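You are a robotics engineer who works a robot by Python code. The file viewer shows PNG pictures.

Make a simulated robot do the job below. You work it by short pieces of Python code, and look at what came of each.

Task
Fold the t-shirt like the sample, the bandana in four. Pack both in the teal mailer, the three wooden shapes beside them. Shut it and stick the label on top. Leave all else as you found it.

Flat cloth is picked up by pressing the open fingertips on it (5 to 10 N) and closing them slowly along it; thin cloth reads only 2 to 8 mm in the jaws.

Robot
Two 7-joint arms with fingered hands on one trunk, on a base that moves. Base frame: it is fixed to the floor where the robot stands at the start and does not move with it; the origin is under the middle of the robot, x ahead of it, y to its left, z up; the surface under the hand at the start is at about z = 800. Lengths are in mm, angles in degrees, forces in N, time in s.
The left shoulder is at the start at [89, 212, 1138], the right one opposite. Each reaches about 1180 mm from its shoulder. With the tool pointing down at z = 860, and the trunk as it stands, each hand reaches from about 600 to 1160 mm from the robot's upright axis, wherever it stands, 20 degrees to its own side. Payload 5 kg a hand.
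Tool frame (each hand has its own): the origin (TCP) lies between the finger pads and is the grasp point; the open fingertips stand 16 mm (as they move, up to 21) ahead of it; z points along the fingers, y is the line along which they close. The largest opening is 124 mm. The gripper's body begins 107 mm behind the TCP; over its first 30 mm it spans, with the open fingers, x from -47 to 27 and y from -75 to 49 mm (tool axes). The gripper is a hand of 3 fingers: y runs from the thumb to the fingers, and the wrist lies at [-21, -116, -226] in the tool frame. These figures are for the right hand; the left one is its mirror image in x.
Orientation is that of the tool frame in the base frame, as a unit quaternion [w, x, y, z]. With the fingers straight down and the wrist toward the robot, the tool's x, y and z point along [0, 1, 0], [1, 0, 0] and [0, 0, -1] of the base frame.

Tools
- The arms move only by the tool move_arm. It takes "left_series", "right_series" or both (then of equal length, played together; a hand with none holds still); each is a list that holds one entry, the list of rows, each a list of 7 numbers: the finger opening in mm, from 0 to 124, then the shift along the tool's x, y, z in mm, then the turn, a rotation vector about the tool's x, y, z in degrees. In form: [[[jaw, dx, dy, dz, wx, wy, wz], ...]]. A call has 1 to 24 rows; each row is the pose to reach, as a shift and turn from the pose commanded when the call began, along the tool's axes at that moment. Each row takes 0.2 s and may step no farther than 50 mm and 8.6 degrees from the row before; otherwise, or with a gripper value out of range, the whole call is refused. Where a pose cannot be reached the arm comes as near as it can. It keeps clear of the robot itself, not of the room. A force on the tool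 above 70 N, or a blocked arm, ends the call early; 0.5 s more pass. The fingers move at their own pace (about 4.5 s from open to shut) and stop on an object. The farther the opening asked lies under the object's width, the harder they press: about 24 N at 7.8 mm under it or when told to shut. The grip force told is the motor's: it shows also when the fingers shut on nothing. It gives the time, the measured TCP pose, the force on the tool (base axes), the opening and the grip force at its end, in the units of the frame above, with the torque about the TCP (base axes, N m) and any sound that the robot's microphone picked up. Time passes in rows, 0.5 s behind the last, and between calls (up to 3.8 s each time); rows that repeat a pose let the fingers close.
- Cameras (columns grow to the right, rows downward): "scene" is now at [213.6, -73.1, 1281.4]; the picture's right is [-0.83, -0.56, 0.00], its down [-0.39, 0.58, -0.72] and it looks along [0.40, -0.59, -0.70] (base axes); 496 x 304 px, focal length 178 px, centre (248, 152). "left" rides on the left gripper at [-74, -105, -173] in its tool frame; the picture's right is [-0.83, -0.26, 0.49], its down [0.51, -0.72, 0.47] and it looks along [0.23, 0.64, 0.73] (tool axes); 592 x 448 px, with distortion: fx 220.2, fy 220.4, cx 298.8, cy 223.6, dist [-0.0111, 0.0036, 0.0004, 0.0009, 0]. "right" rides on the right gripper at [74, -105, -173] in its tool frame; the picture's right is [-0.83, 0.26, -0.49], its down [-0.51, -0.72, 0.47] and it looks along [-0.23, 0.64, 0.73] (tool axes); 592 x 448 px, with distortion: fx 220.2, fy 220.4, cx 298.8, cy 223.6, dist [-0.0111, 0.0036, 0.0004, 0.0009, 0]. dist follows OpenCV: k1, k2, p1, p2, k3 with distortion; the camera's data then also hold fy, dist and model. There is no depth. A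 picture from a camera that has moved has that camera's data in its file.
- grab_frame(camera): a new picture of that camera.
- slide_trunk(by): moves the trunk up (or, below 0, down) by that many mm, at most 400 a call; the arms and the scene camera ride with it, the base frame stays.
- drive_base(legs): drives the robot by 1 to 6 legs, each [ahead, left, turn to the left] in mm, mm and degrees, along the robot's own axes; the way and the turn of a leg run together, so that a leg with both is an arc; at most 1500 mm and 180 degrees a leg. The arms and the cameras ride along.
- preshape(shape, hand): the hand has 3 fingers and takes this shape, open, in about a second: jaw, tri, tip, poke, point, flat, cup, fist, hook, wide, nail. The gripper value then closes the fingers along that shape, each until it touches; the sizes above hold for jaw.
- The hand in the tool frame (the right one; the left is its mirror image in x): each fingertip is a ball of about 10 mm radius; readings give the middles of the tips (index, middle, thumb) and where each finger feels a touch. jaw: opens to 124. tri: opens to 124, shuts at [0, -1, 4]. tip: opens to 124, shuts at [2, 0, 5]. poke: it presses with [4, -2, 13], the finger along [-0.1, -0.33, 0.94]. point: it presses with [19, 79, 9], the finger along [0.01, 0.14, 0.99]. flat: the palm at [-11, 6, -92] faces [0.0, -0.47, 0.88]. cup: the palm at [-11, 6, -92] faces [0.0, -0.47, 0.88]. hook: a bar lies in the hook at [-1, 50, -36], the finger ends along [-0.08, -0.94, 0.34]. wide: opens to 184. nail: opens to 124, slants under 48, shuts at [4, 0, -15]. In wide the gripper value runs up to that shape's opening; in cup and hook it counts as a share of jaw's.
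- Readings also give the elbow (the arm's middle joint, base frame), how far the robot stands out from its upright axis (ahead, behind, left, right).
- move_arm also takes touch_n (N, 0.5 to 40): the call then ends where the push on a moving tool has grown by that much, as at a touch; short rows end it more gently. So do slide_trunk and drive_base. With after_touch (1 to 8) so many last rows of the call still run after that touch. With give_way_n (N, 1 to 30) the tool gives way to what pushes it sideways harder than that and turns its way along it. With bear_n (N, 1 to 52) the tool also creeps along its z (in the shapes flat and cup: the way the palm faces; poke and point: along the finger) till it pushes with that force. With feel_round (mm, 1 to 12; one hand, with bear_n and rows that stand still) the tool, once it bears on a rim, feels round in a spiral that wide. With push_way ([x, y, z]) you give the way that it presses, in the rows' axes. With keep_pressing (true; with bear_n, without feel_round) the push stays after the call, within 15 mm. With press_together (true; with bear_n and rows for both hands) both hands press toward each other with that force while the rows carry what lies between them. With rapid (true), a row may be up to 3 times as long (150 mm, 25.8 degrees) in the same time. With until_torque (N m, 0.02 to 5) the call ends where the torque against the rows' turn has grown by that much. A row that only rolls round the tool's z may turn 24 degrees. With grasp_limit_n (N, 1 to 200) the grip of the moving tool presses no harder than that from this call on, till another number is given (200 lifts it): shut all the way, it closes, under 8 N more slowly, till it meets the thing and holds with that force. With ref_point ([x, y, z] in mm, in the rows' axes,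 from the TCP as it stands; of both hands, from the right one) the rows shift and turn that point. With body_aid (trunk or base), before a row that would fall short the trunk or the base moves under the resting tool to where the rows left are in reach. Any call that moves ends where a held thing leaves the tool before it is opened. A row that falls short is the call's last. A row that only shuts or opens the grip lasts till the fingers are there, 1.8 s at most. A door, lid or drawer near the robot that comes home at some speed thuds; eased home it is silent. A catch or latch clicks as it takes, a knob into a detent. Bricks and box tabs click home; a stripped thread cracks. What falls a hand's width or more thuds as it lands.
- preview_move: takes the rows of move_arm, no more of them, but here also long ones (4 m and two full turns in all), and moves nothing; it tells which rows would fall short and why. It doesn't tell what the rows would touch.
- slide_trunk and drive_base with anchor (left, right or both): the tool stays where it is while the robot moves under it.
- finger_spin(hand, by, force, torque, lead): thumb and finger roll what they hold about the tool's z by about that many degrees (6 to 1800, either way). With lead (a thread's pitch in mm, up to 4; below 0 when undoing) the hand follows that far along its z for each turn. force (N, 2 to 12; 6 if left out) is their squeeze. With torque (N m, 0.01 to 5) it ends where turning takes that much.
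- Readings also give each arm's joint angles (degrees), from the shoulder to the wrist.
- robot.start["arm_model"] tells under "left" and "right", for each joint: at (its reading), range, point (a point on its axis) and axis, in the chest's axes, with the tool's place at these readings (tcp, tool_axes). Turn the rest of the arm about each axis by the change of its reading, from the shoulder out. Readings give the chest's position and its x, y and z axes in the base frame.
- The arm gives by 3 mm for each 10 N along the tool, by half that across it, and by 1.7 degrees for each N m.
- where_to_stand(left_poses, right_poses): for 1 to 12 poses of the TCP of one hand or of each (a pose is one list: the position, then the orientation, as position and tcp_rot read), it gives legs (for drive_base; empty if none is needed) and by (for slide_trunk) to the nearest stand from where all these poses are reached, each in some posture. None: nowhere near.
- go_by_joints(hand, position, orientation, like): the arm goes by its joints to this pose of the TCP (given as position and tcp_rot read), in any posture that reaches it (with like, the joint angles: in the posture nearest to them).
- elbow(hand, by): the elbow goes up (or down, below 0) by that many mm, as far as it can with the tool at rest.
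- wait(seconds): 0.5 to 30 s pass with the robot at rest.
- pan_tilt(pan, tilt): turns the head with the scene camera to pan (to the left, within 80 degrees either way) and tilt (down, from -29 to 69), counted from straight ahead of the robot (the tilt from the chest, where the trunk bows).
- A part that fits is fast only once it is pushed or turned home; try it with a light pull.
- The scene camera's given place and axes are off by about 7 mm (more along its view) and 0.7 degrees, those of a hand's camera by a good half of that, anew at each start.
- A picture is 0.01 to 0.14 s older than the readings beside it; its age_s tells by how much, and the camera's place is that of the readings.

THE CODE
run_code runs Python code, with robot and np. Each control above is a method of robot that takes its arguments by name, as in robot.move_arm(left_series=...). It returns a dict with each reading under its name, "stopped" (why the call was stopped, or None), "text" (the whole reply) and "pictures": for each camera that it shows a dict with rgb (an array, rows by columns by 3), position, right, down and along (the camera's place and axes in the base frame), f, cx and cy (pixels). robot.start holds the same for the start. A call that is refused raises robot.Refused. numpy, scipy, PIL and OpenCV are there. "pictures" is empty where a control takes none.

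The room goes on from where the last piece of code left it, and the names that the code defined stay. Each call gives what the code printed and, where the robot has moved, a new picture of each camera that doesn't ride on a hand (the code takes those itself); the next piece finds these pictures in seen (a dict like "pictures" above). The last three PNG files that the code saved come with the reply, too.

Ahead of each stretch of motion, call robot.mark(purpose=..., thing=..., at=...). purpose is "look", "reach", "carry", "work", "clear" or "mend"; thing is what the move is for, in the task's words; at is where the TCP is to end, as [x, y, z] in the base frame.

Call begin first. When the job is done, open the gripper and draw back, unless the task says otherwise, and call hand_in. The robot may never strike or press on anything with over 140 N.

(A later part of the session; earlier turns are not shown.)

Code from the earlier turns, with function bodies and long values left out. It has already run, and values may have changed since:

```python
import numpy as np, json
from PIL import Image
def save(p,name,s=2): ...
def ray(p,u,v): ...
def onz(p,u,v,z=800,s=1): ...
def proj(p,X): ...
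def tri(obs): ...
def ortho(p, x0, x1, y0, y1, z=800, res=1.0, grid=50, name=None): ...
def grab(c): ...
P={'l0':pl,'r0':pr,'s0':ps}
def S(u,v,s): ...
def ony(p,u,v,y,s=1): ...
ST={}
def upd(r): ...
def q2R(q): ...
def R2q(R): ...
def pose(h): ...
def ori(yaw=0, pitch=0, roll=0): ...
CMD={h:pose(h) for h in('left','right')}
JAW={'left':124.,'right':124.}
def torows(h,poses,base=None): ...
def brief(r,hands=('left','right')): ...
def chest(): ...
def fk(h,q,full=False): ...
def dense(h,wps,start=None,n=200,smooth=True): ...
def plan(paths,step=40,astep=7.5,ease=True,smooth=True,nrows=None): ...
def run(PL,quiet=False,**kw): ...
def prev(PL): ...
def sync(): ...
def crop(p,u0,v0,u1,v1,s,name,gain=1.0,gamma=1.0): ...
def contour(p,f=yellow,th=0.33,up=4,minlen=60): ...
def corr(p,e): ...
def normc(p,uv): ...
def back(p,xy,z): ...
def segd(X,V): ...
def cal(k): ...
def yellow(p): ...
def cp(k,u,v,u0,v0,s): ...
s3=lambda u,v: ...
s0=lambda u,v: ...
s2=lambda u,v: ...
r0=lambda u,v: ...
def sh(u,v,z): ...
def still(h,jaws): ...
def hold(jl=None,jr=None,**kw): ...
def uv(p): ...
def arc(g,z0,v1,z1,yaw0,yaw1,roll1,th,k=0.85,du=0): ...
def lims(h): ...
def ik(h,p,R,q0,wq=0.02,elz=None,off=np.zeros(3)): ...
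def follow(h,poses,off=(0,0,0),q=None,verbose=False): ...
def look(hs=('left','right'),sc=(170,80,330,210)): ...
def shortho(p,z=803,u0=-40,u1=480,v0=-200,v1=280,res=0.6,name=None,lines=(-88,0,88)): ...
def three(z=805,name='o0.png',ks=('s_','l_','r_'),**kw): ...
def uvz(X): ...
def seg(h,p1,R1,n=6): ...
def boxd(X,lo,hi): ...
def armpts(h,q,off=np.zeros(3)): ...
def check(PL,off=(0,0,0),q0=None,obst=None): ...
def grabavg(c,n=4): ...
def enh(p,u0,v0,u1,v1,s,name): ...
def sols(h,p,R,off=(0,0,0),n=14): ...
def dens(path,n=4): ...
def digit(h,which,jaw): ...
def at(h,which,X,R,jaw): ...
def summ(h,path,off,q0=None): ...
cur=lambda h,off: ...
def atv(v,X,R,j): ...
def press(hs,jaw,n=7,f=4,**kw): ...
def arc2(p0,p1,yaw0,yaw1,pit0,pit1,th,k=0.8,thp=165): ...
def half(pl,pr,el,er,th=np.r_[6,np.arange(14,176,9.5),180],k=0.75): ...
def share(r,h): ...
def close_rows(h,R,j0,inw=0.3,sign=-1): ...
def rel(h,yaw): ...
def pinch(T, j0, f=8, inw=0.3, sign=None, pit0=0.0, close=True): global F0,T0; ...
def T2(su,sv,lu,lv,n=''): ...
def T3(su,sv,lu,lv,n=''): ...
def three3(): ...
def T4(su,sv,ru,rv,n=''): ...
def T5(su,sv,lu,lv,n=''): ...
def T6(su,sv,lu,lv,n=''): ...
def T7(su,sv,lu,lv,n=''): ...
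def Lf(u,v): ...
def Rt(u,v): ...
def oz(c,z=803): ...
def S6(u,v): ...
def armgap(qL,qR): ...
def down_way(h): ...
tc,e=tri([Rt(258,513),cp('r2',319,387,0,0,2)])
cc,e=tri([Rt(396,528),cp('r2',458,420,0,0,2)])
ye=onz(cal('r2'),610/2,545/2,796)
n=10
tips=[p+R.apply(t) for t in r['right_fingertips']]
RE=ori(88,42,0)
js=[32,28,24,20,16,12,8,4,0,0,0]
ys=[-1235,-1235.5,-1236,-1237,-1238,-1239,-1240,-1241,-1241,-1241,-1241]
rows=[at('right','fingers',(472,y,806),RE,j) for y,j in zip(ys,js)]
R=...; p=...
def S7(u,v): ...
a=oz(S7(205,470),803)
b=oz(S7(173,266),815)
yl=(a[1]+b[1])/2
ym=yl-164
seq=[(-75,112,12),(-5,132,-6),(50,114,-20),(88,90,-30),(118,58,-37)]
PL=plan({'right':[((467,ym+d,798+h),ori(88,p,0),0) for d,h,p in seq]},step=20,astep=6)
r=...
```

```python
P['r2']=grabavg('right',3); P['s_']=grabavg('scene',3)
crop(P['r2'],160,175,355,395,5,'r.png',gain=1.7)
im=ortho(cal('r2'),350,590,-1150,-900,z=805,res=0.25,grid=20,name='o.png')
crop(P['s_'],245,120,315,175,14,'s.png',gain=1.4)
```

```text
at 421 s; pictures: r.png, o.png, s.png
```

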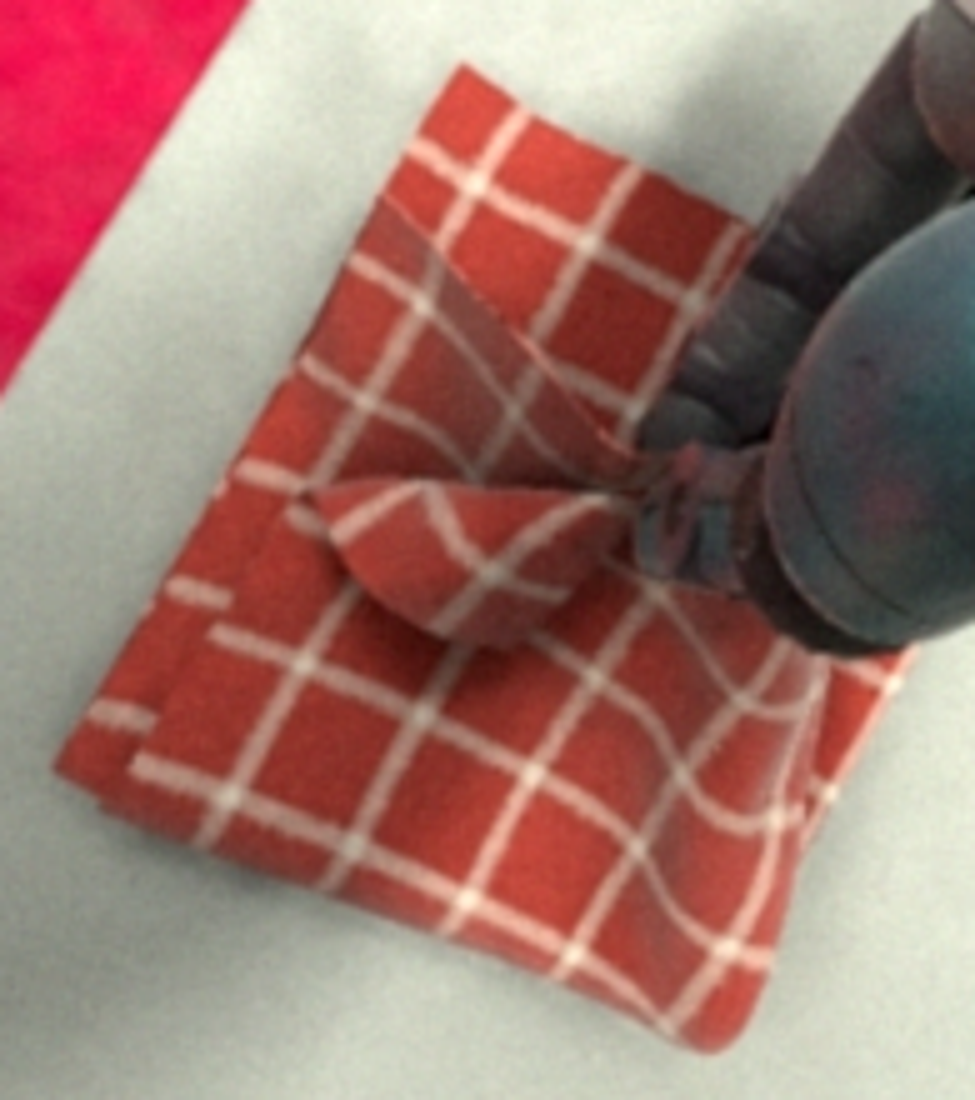

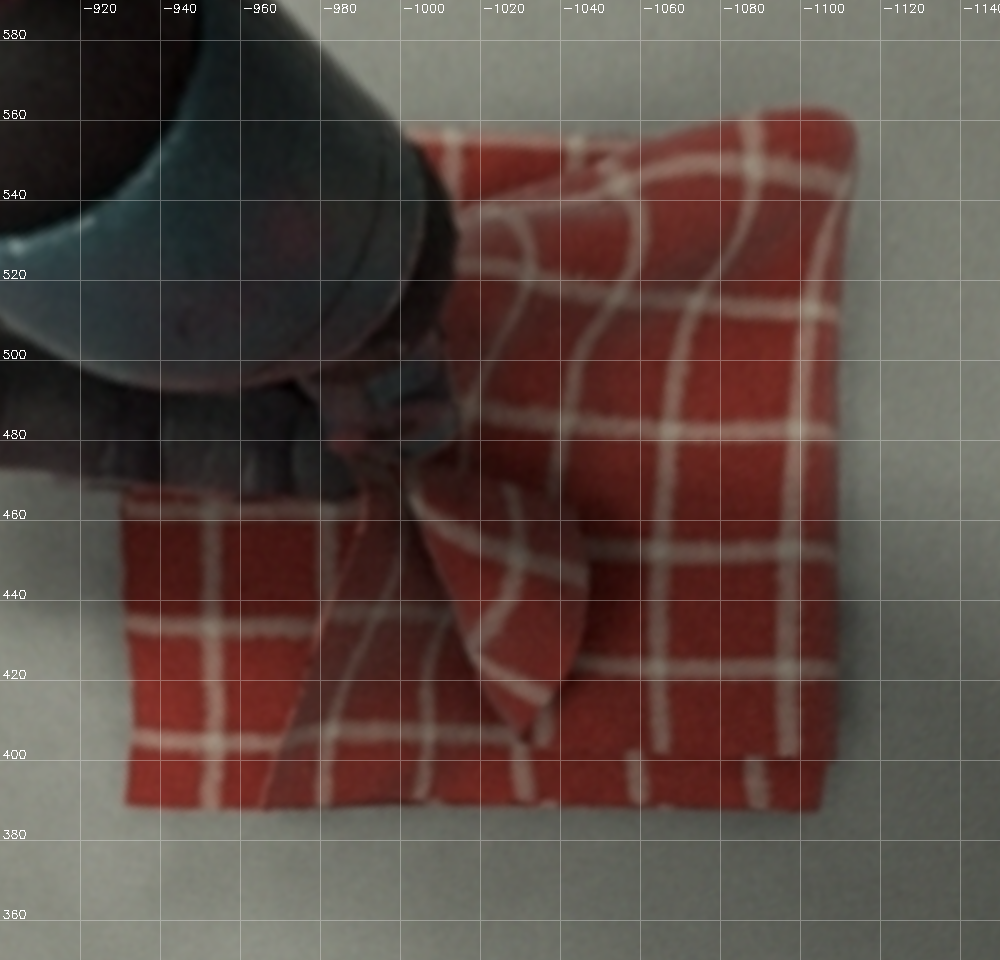

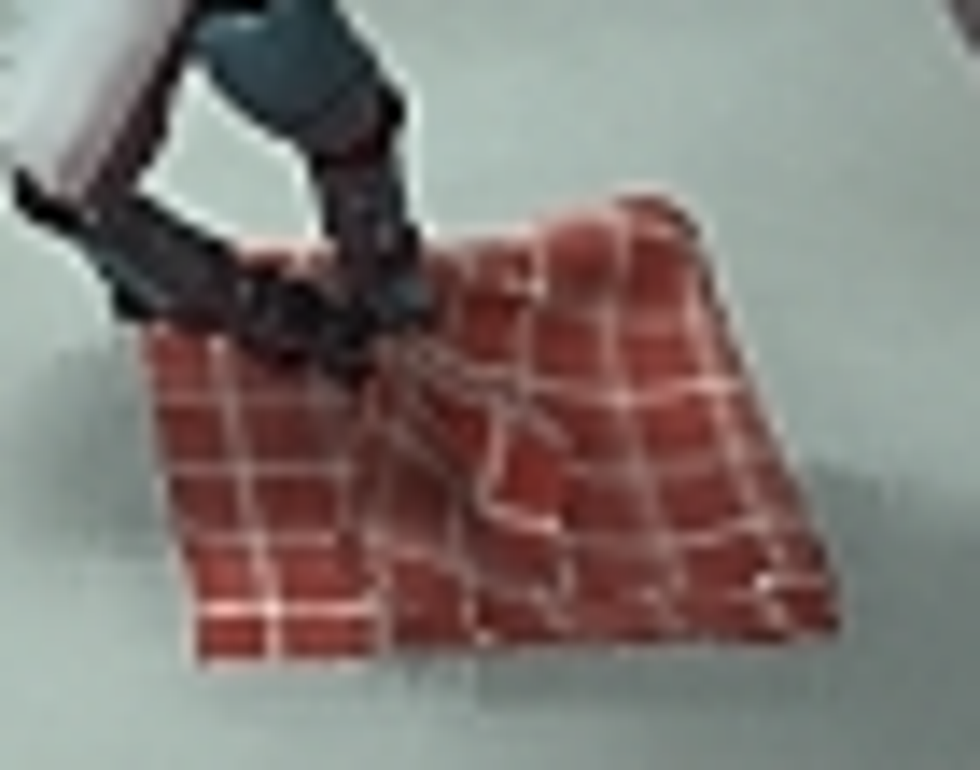

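```python
PL=plan({'right':[((467,-962,842),ori(88,-42,0),0),((467,-944,828),ori(88,-47,0),0)]},step=12,astep=6)
if check(PL):
    r=run(PL)
    P['r2']=grab('right'); P['s_']=grab('scene')
    crop(P['r2'],150,195,355,420,5,'r.png',gain=1.7)
    im=ortho(cal('r2'),350,590,-1150,-900,z=805,res=0.25,grid=20,name='o.png')
    crop(P['s_'],235,120,315,175,13,'s.png',gain=1.4)
```

```text
right ik err 0.0 margin 18.3 table (48, 13, 5) {'lid': (107, 8, 5), 'box': (31, 13, 5), 'wingL': (381, 8, 5), 'wingR': (102, 8, 2), 'post': (416, 3, 0)} q [117.12  22.49 -88.63  81.14  79.36 -96.72 -29.24] elbow [  233.31 -1218.61  1085.76]
t 423.0 stopped: None
  right [465.4, -944.4, 827.3] F [0.9, 0.1, 0.3] open 0.0 grip 23.9 J [116.7, 22.7, -88.0, 81.6, 78.8, -97.0, -29.1] elb [232.0, -1220.0, 1082.9]
  > right joints allow a turn about the tool's z of: [160.0, -80.0]
  > stops so far: 1
at 423 s; pictures: scene, r.png, o.png, s.png
```

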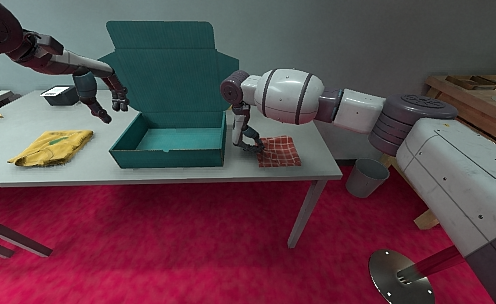

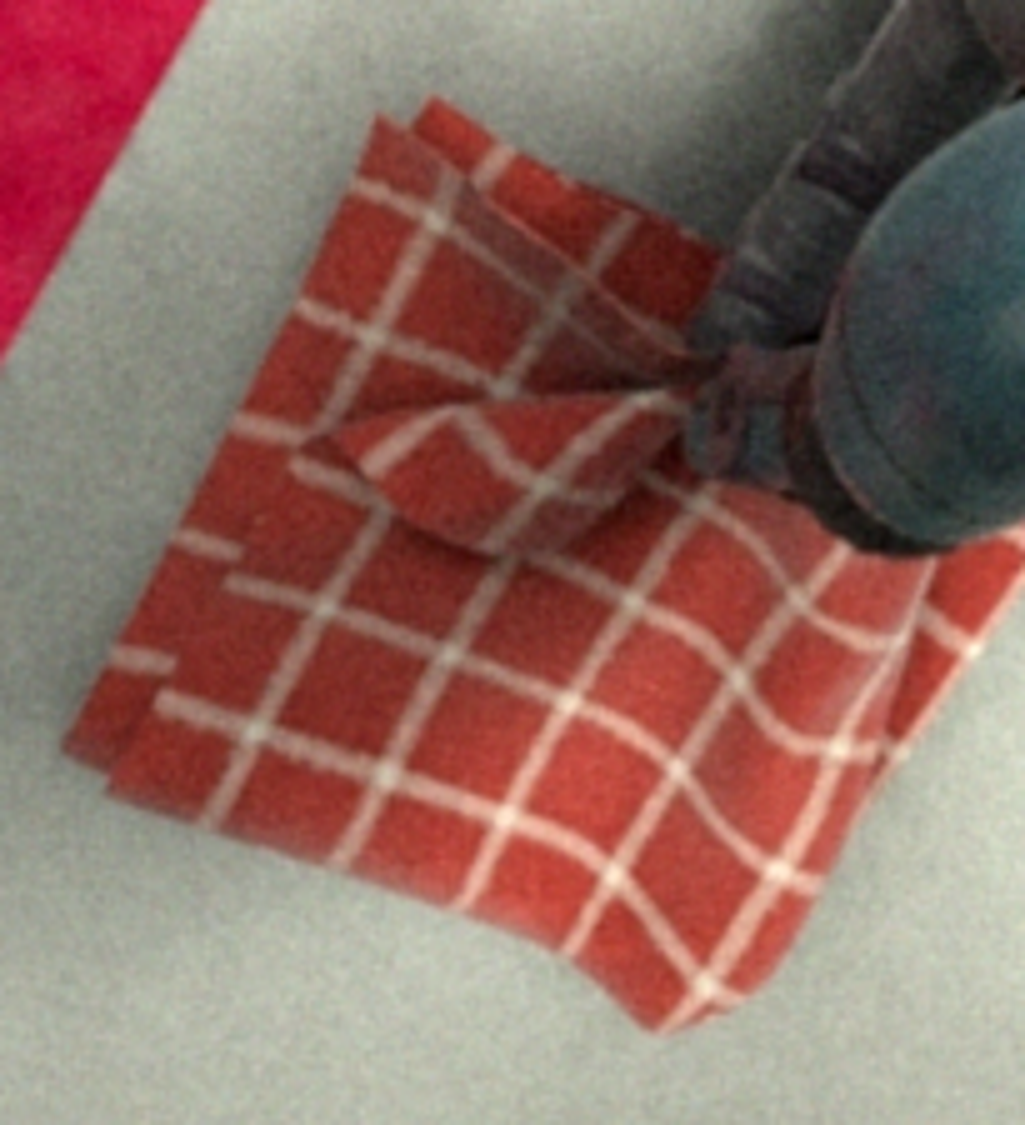

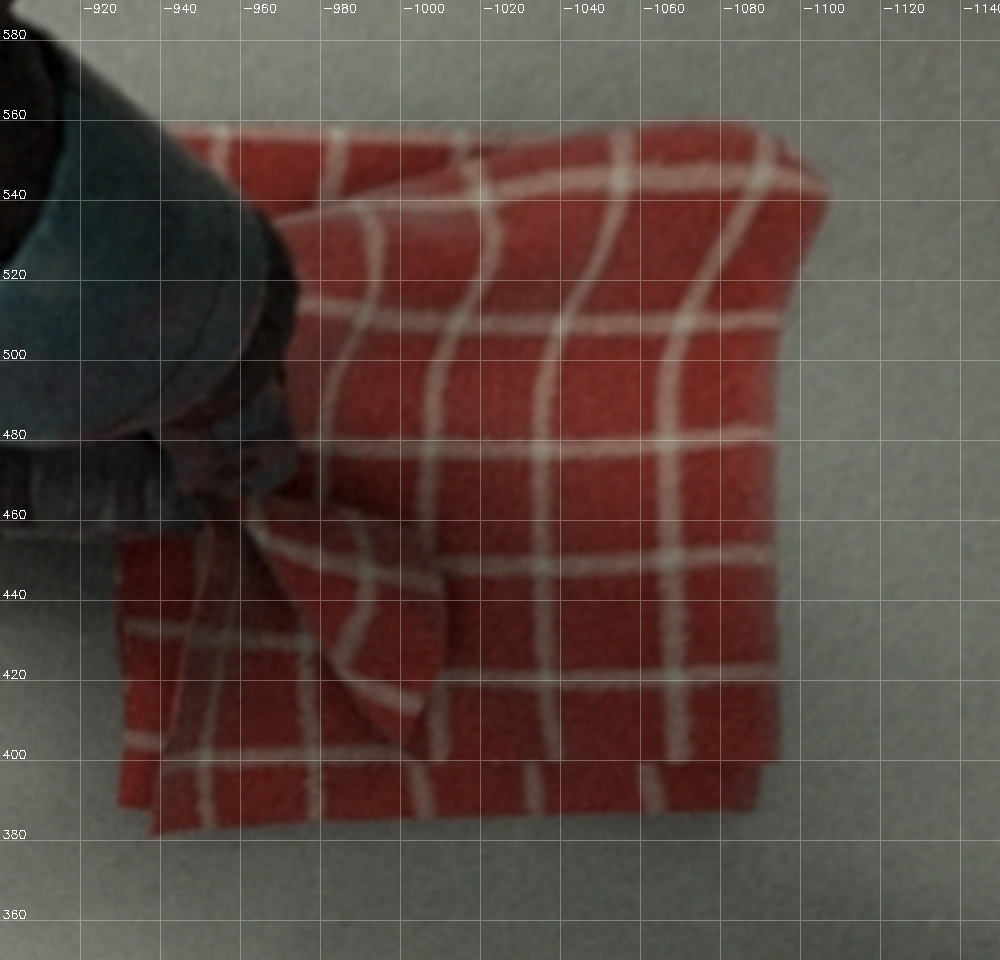

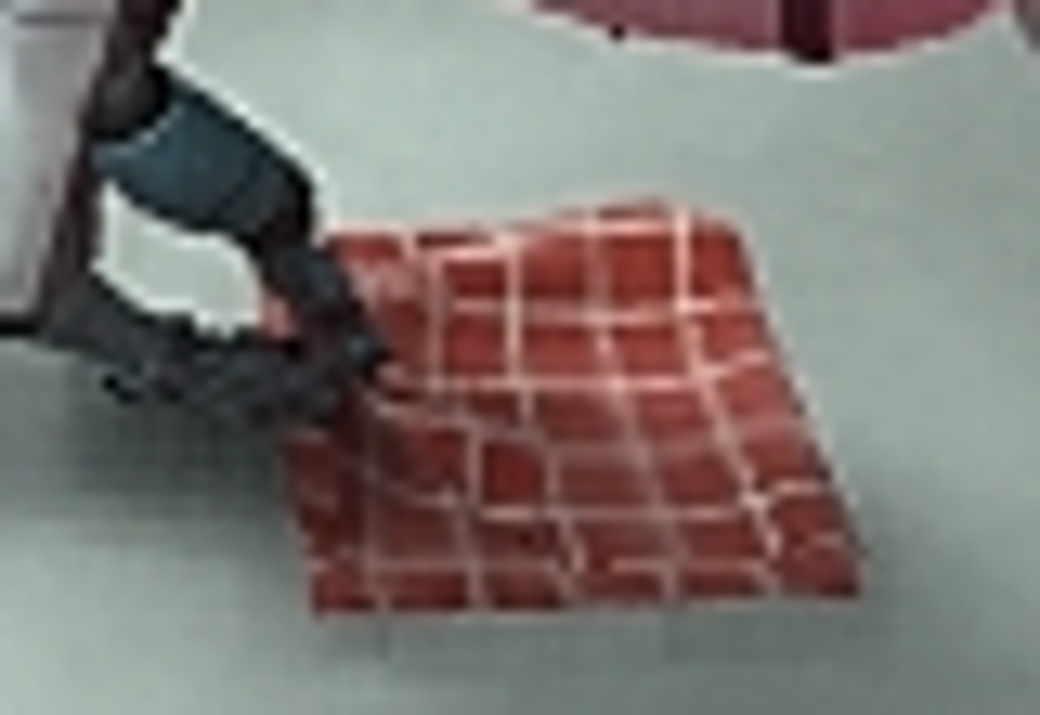

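```python
robot.mark(purpose='clear',thing='bandana',at=[462,-930,880])
R=ori(88,-47,0)
p0=CMD['right'][0]; X=p0+R.apply(digit('right','fingers',0))
r=run({'right':[at('right','fingers',X,R,j) for j in (6,12,16,16)]},quiet=True); print(r['stopped'],r['right_opening'])
PL=plan({'right':[at('right','fingers',X+[0,16,1],ori(88,-42,0),16),at('right','fingers',X+[-2,26,14],ori(88,-33,0),16),at('right','fingers',X+[-5,24,55],ori(88,-22,0),16)]},step=12,astep=6)
if check(PL):
    r=run(PL)
    P['r2']=grab('right'); P['s_']=grab('scene')
    crop(P['r2'],170,195,395,440,4,'r.png',gain=1.7)
    im=ortho(cal('r2'),350,590,-1150,-900,z=808,res=0.25,grid=20,name='o.png')
    crop(P['s_'],235,120,315,175,13,'s.png',gain=1.4)
```

```text
None 16.5
right ik err 0.0 margin 19.0 table (57, 13, 0) {'lid': (110, 8, 0), 'box': (26, 13, 1), 'wingL': (387, 8, 0), 'wingR': (102, 8, 0), 'post': (397, 3, 6)} q [114.21  31.9  -76.21  87.96  89.82 -85.83 -32.93] elbow [  200.75 -1292.15  1076.76]
t 426.2 stopped: None
  right [459.8, -931.7, 883.6] F [0.5, 0.1, 0.2] open 16.5 grip 0.1 J [114.2, 32.1, -76.2, 88.7, 89.5, -85.7, -32.7] elb [199.8, -1294.0, 1076.1]
  > right joints allow a turn about the tool's z of: [200.0, -140.0]
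  > stops so far: 1
at 426 s; pictures: scene, r.png, o.png, s.png
```

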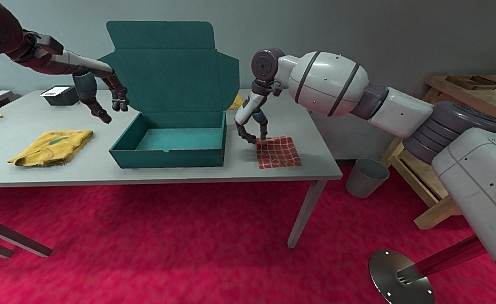

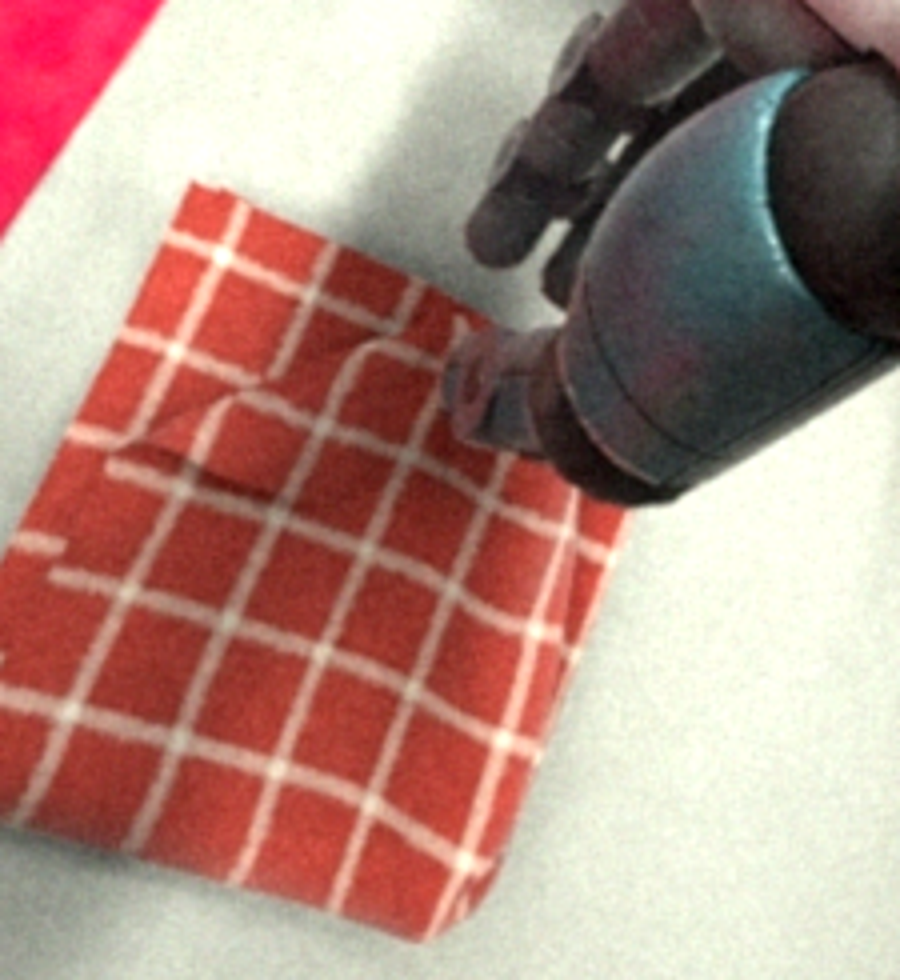

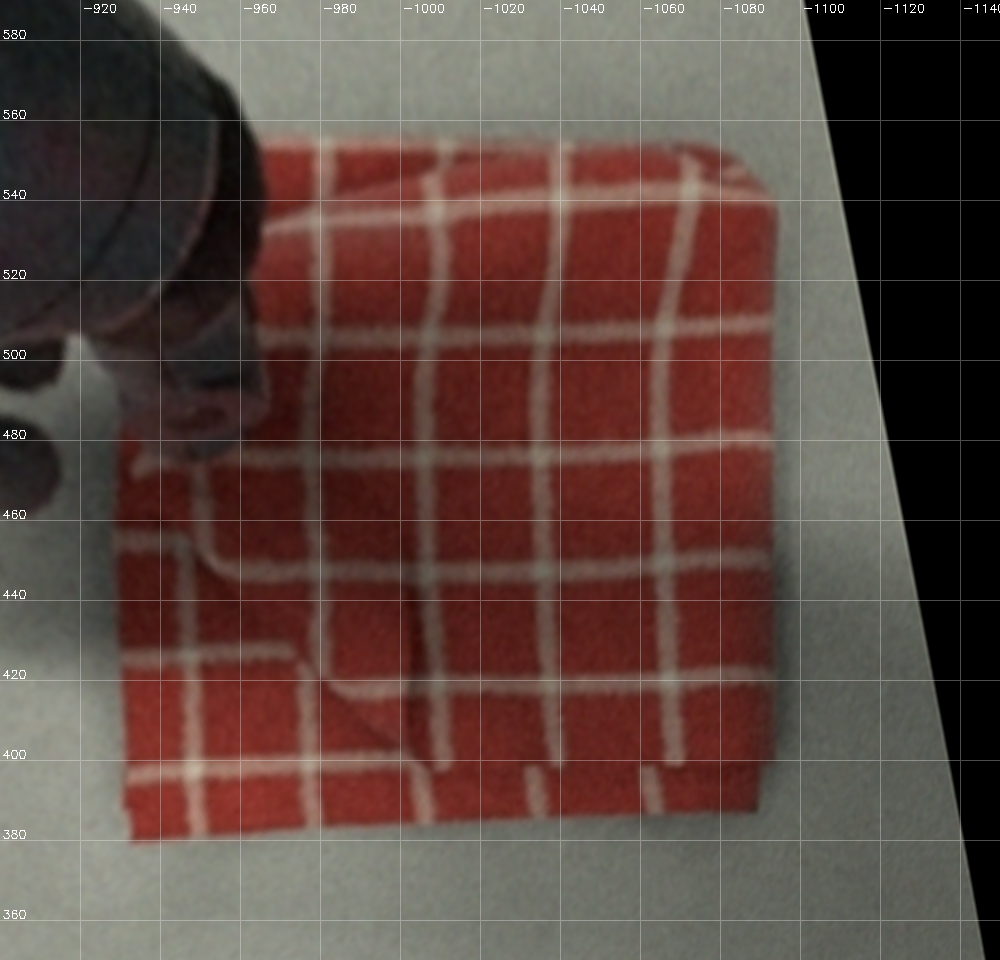

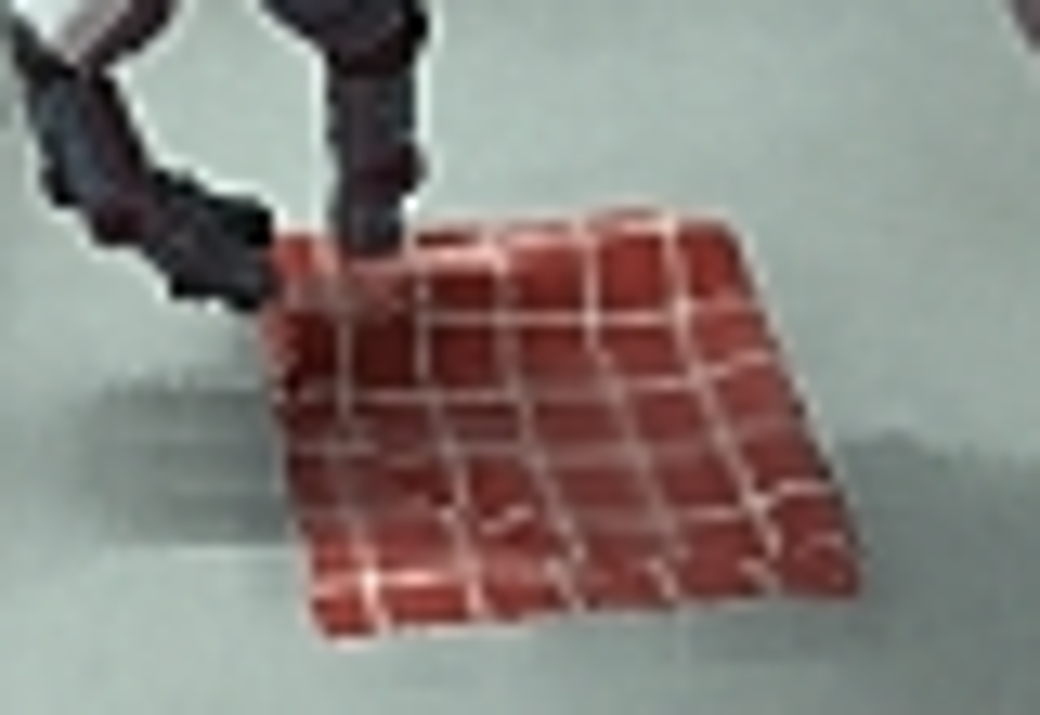

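```python
print(pose('left')[0],pose('right')[0],JAW,ST['robot x, y, heading'])
YL,YR=-22,20
def seqpl(paths,start=None,**kw):
    sv=dict(CMD); sj=dict(JAW)
    if start:
        for h in start: CMD[h]=(np.array(start[h][0],float),start[h][1]); JAW[h]=start[h][2]
    out=plan(paths,**kw); CMD.update(sv); JAW.update(sj); return out
def track(PL,off=(0,0,0),q0=None):
    q={h:np.array(ST[h+'_joint angles'] if not q0 else q0[h]) for h in PL}; g=1e9
    off=np.array(off,float)
    for i in range(len(PL['left'])):
        for h in PL: q[h],_,_=ik(h,np.array(PL[h][i][0],float),PL[h][i][1],q[h],off=off)
        g=min(g,armgap(q['left'],q['right']))
    return g,q
A={'left':[((450,-700,1010),ori(-16,0,0),45),((450,-800,965),ori(YL,0,0),45)],'right':[((450,-935,945),ori(60,-10,0),35),((450,-930,965),ori(YR,0,0),45)]}
PA=plan(A,step=35); check(PA); g,q=track(PA); print('gap',g)
st={'left':((450,-50,965),ori(YL,0,0),45),'right':((450,-180,965),ori(YR,0,0),45)}
Bp={h:[at(h,'fingers',(472,y,822),ori(yw,0,0),45),at(h,'fingers',(415,y,822),ori(yw,3,0),45),at(h,'fingers',(372,y,820),ori(yw,40,0),45),at(h,'fingers',(366,y,820),ori(yw,40,0),0),((430,y,950),ori(yw,35,0),0),((530,y,1105),ori(yw,30,0),0)] for h,y,yw in(('left',-48,YL),('right',-178,YR))}
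PB=seqpl(Bp,st); check(PB,(0,750,0),q0=q); print('gap',track(PB,(0,750,0),q)[0])
```

```text
[ 399.2 -520.1 1039.9] [ 459.8 -931.7  883.6] {'left': 40.0, 'right': 16.0} [-308.9, -858.8, 0.4]
left ik err 0.0 margin 29.2 table (230, 13, 10) {'lid': (154, 13, 6), 'box': (139, 13, 10), 'wingL': (219, 13, 0), 'wingR': (155, 13, 10), 'post': (933, 11, 10)} q [118.85  42.47 -77.29 110.76  63.48 -74.09  47.03] elbow [ 151.88 -348.54 1112.99]
right ik err 0.0 margin 30.1 table (146, 13, 0) {'lid': (167, 13, 0), 'box': (88, 13, 0), 'wingL': (442, 13, 0), 'wingR': (127, 8, 0), 'post': (322, 3, 9)} q [113.55  43.07 -70.59 111.63  60.82 -78.55  46.61] elbow [  150.1  -1371.13  1083.05]
gap 13.317453542546197
left ik err 0.0 margin 10.2 table (67, 13, 9) {'lid': (405, 13, 0), 'box': (351, 13, 3), 'wingL': (340, 13, 0), 'wingR': (751, 13, 0), 'post': (1669, 11, 0)} q [120.63  46.17 -72.85 111.95  44.42 -56.96  52.83] elbow [ 131.99  425.54 1128.38]
right ik err 0.0 margin 9.5 table (67, 13, 9) {'lid': (264, 13, 19), 'box': (120, 6, 3), 'wingL': (217, 13, 19), 'wingR': (449, 4, 19), 'post': (975, 3, 9)} q [115.64  45.9  -66.47 112.82  42.4  -61.41  51.37] elbow [ 136.34 -639.89 1101.11]
gap 15.835695827934025
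at 426 s; pictures: none, as the robot has not moved
```

```python
YL,YR=-24,21
robot.mark(purpose='reach',thing='t-shirt',at=[440,-45,900])
A={'left':[((445,-690,1010),ori(-16,0,0),45),((450,-790,975),ori(YL,0,0),45)],'right':[((452,-935,945),ori(60,-10,0),35),((450,-932,975),ori(YR,0,0),45)]}
PA=plan(A,step=38)
if check(PA):
    r=run(PA)
    if not r['stopped']:
        r=upd(robot.drive_base(legs=[[0,750,0]])); sync(); brief(r,('left','right')); print(r['robot x, y, heading'])
        P['l_']=grabavg('left',2); P['r_']=grabavg('right',2); P['s_']=grab('scene')
        save(P['l_'],'l.png'); save(P['r_'],'r.png')
        a=shortho(cal('l_'),z=812,u0=-110,u1=240,v0=-130,v1=150,res=0.45,lines=()); b=shortho(cal('r_'),z=812,u0=-110,u1=240,v0=-130,v1=150,res=0.45,lines=())
        Image.fromarray(np.hstack([a,b])).save('o.png')
```

```text
left ik err 0.0 margin 29.0 table (240, 13, 10) {'lid': (155, 13, 8), 'box': (149, 13, 10), 'wingL': (220, 13, 0), 'wingR': (155, 13, 10), 'post': (949, 11, 10)} q [119.3   43.65 -76.57 110.54  65.71 -73.35  43.63] elbow [ 145.79 -340.8  1116.84]
right ik err 0.0 margin 30.1 table (146, 13, 0) {'lid': (167, 13, 0), 'box': (87, 13, 0), 'wingL': (442, 13, 0), 'wingR': (127, 8, 0), 'post': (323, 3, 9)} q [114.31  43.3  -70.25 111.38  62.23 -78.49  45.19] elbow [  149.55 -1372.7   1088.35]
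t 429.0 stopped: None
  left [448.5, -789.9, 975.5] F [-0.1, -0.2, 0.1] open 42.8 grip 0.0 J [119.3, 43.6, -76.5, 110.5, 66.1, -73.5, 43.5] elb [146.0, -340.9, 1117.0]
  right [448.1, -931.8, 974.3] F [-0.2, 0.0, 0.1] open 44.8 grip 0.0 J [114.6, 43.7, -70.9, 111.8, 62.3, -77.7, 45.4] elb [147.9, -1374.9, 1091.1]
  > left joints allow a turn about the tool's z of: [200.0, -140.0]
  > right joints allow a turn about the tool's z of: [150.0, -200.0]
  > stops so far: 1
t 435.8 stopped: None
  left [445.0, -48.1, 975.6] F [-0.2, 0.1, 0.1] open 42.8 grip 0.2 J [119.2, 43.7, -76.4, 110.5, 66.1, -73.5, 43.5] elb [142.1, 400.9, 1117.3]
  right [444.5, -189.8, 974.3] F [-0.1, 0.4, 0.2] open 44.8 grip 0.0 J [114.7, 43.7, -70.9, 111.8, 62.3, -77.7, 45.3] elb [144.0, -632.9, 1091.0]
  > stops so far: 1
[-316.2, -116.5, 0.3]
at 436 s; pictures: scene, l.png, r.png, o.png
```

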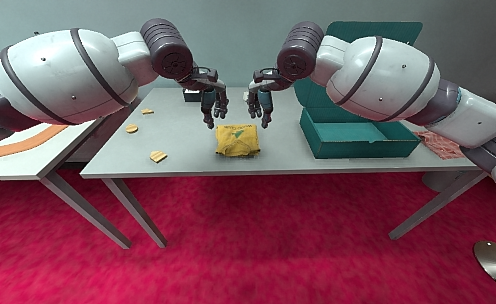

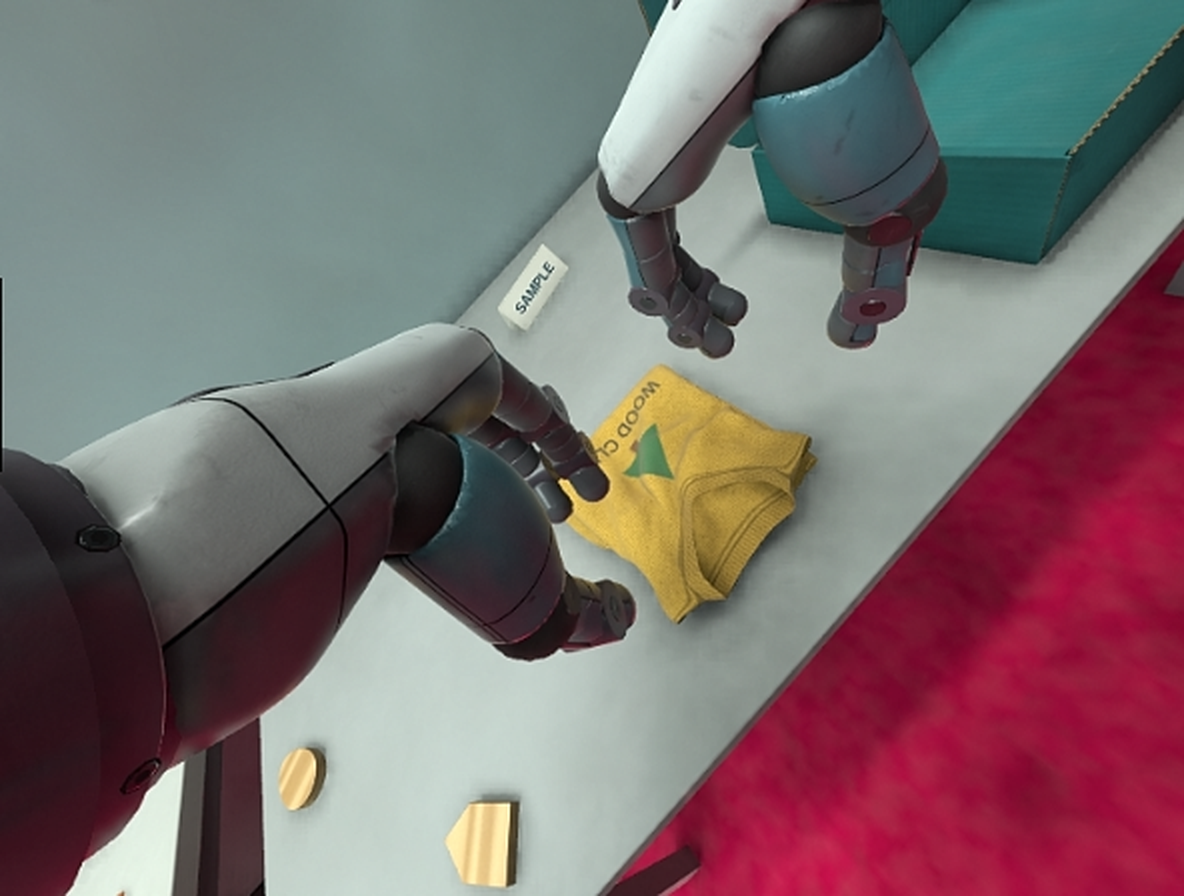

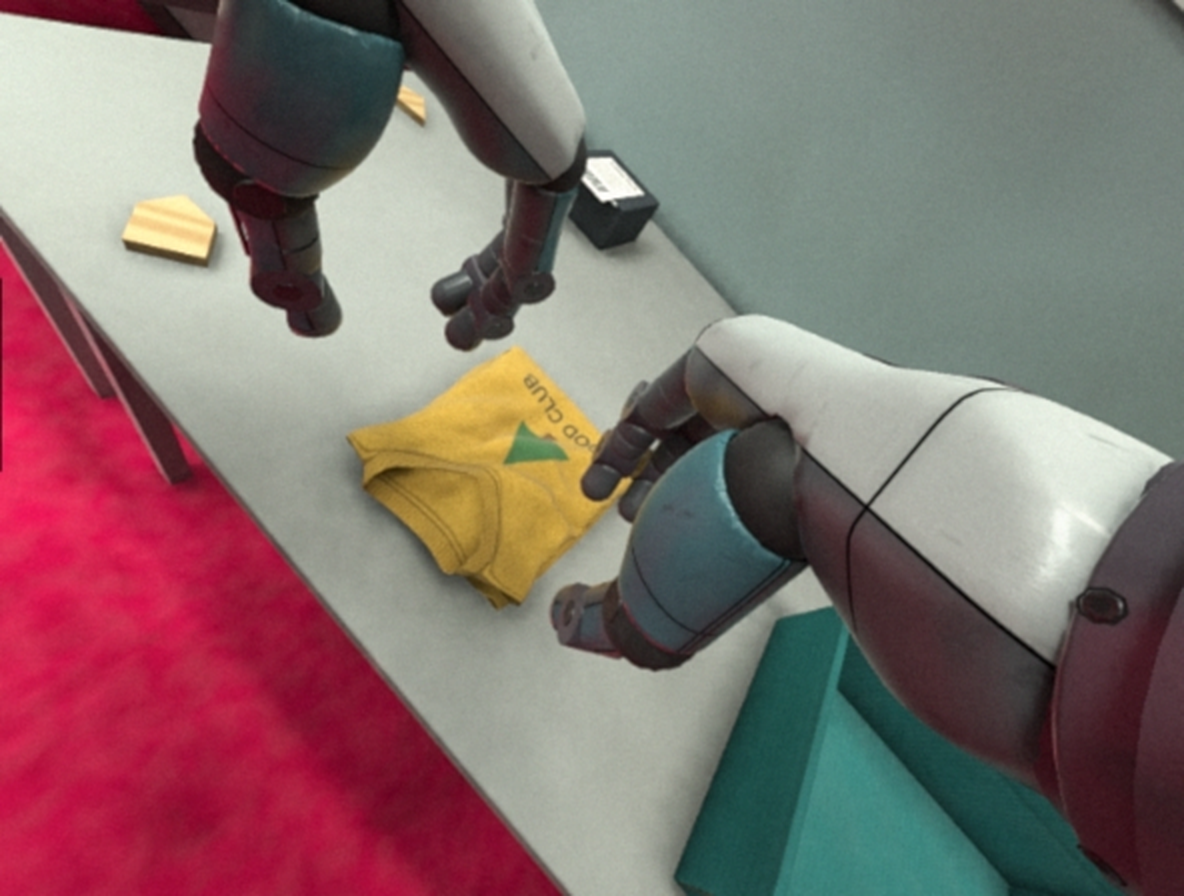

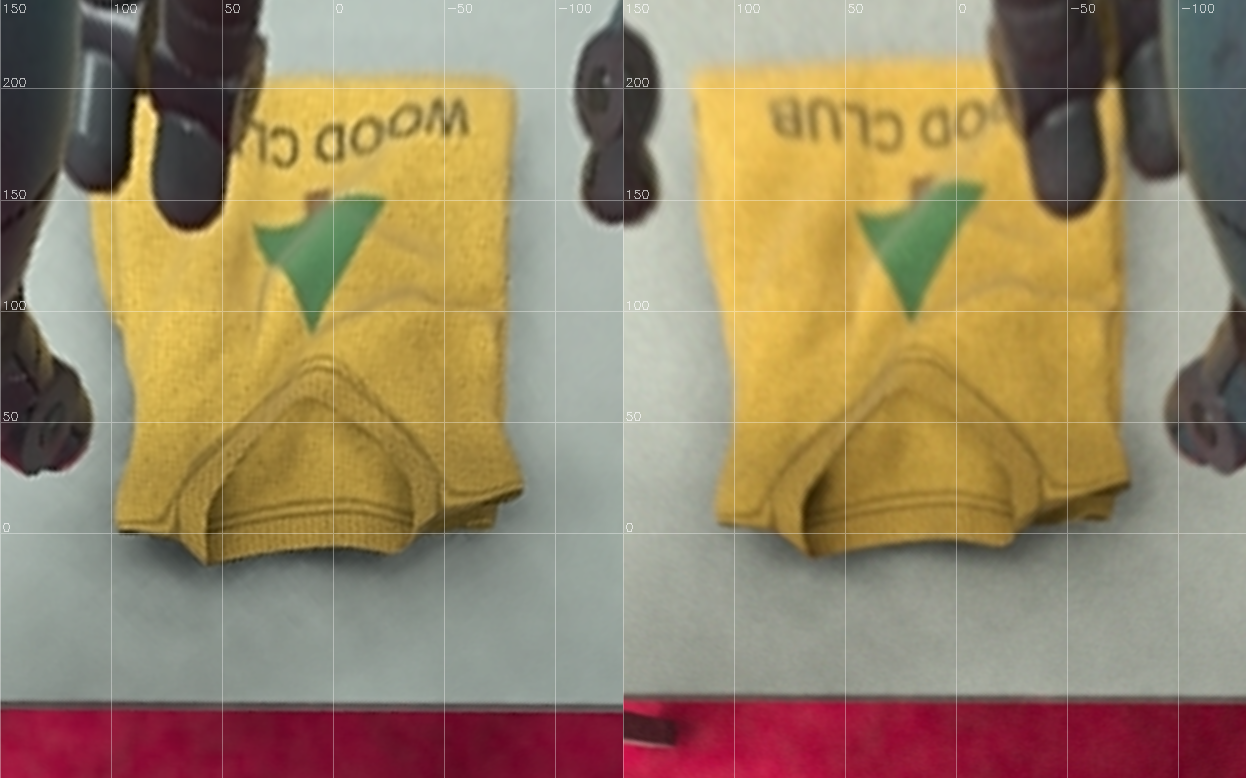

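```python
P['s_']=grabavg('scene',4)
crop(P['s_'],205,118,272,168,16,'s.png',gain=1.2)
for nm,a,b in [('Lshoulder',(679,623),(347,438)),('Rshoulder',(810,436),(521,603)),('Rhem',(817,460),(498,608)),('neckL',(724,600),(362,487)),('neckR',(795,510),(447,574))]:
    X,e=tri([Lf(*a),Rt(*b)]); print(nm,X,round(e[0],1),uv(X) if 'uv' in globals() and callable(uv) else '')
print('edge L',oz(Lf(700,795),800),oz(Lf(850,610),800),oz(Lf(1000,428),800))
print('edge R',oz(Rt(200,455),800),oz(Rt(360,645),800),oz(Rt(500,815),800))
crop(P['l_'],310,200,425,325,8,'l.png',gain=1.2); crop(P['r_'],160,200,280,315,8,'r.png',gain=1.3)
```

```text
Lshoulder [438.59 -33.16 844.44] 2.0 [-10.2  91.3]
Rshoulder [ 452.88 -199.58  840.96] 2.0 [  8.99 -74.63]
Rhem [ 444.73 -191.83  823.46] 2.5 [  0.62 -67.12]
neckL [427.6  -65.66 835.52] 1.6 [-20.23  58.49]
neckR [ 432.55 -148.82  827.79] 2.5 [-12.83 -24.49]
edge L [370.71  42.14 800.  ] [ 369.69 -116.24  800.  ] [ 367.   -281.17  800.  ]
edge R [377.39  21.59 800.  ] [ 373.37 -145.18  800.  ] [ 368.01 -287.08  800.  ]
at 436 s; pictures: s.png, l.png, r.png
```

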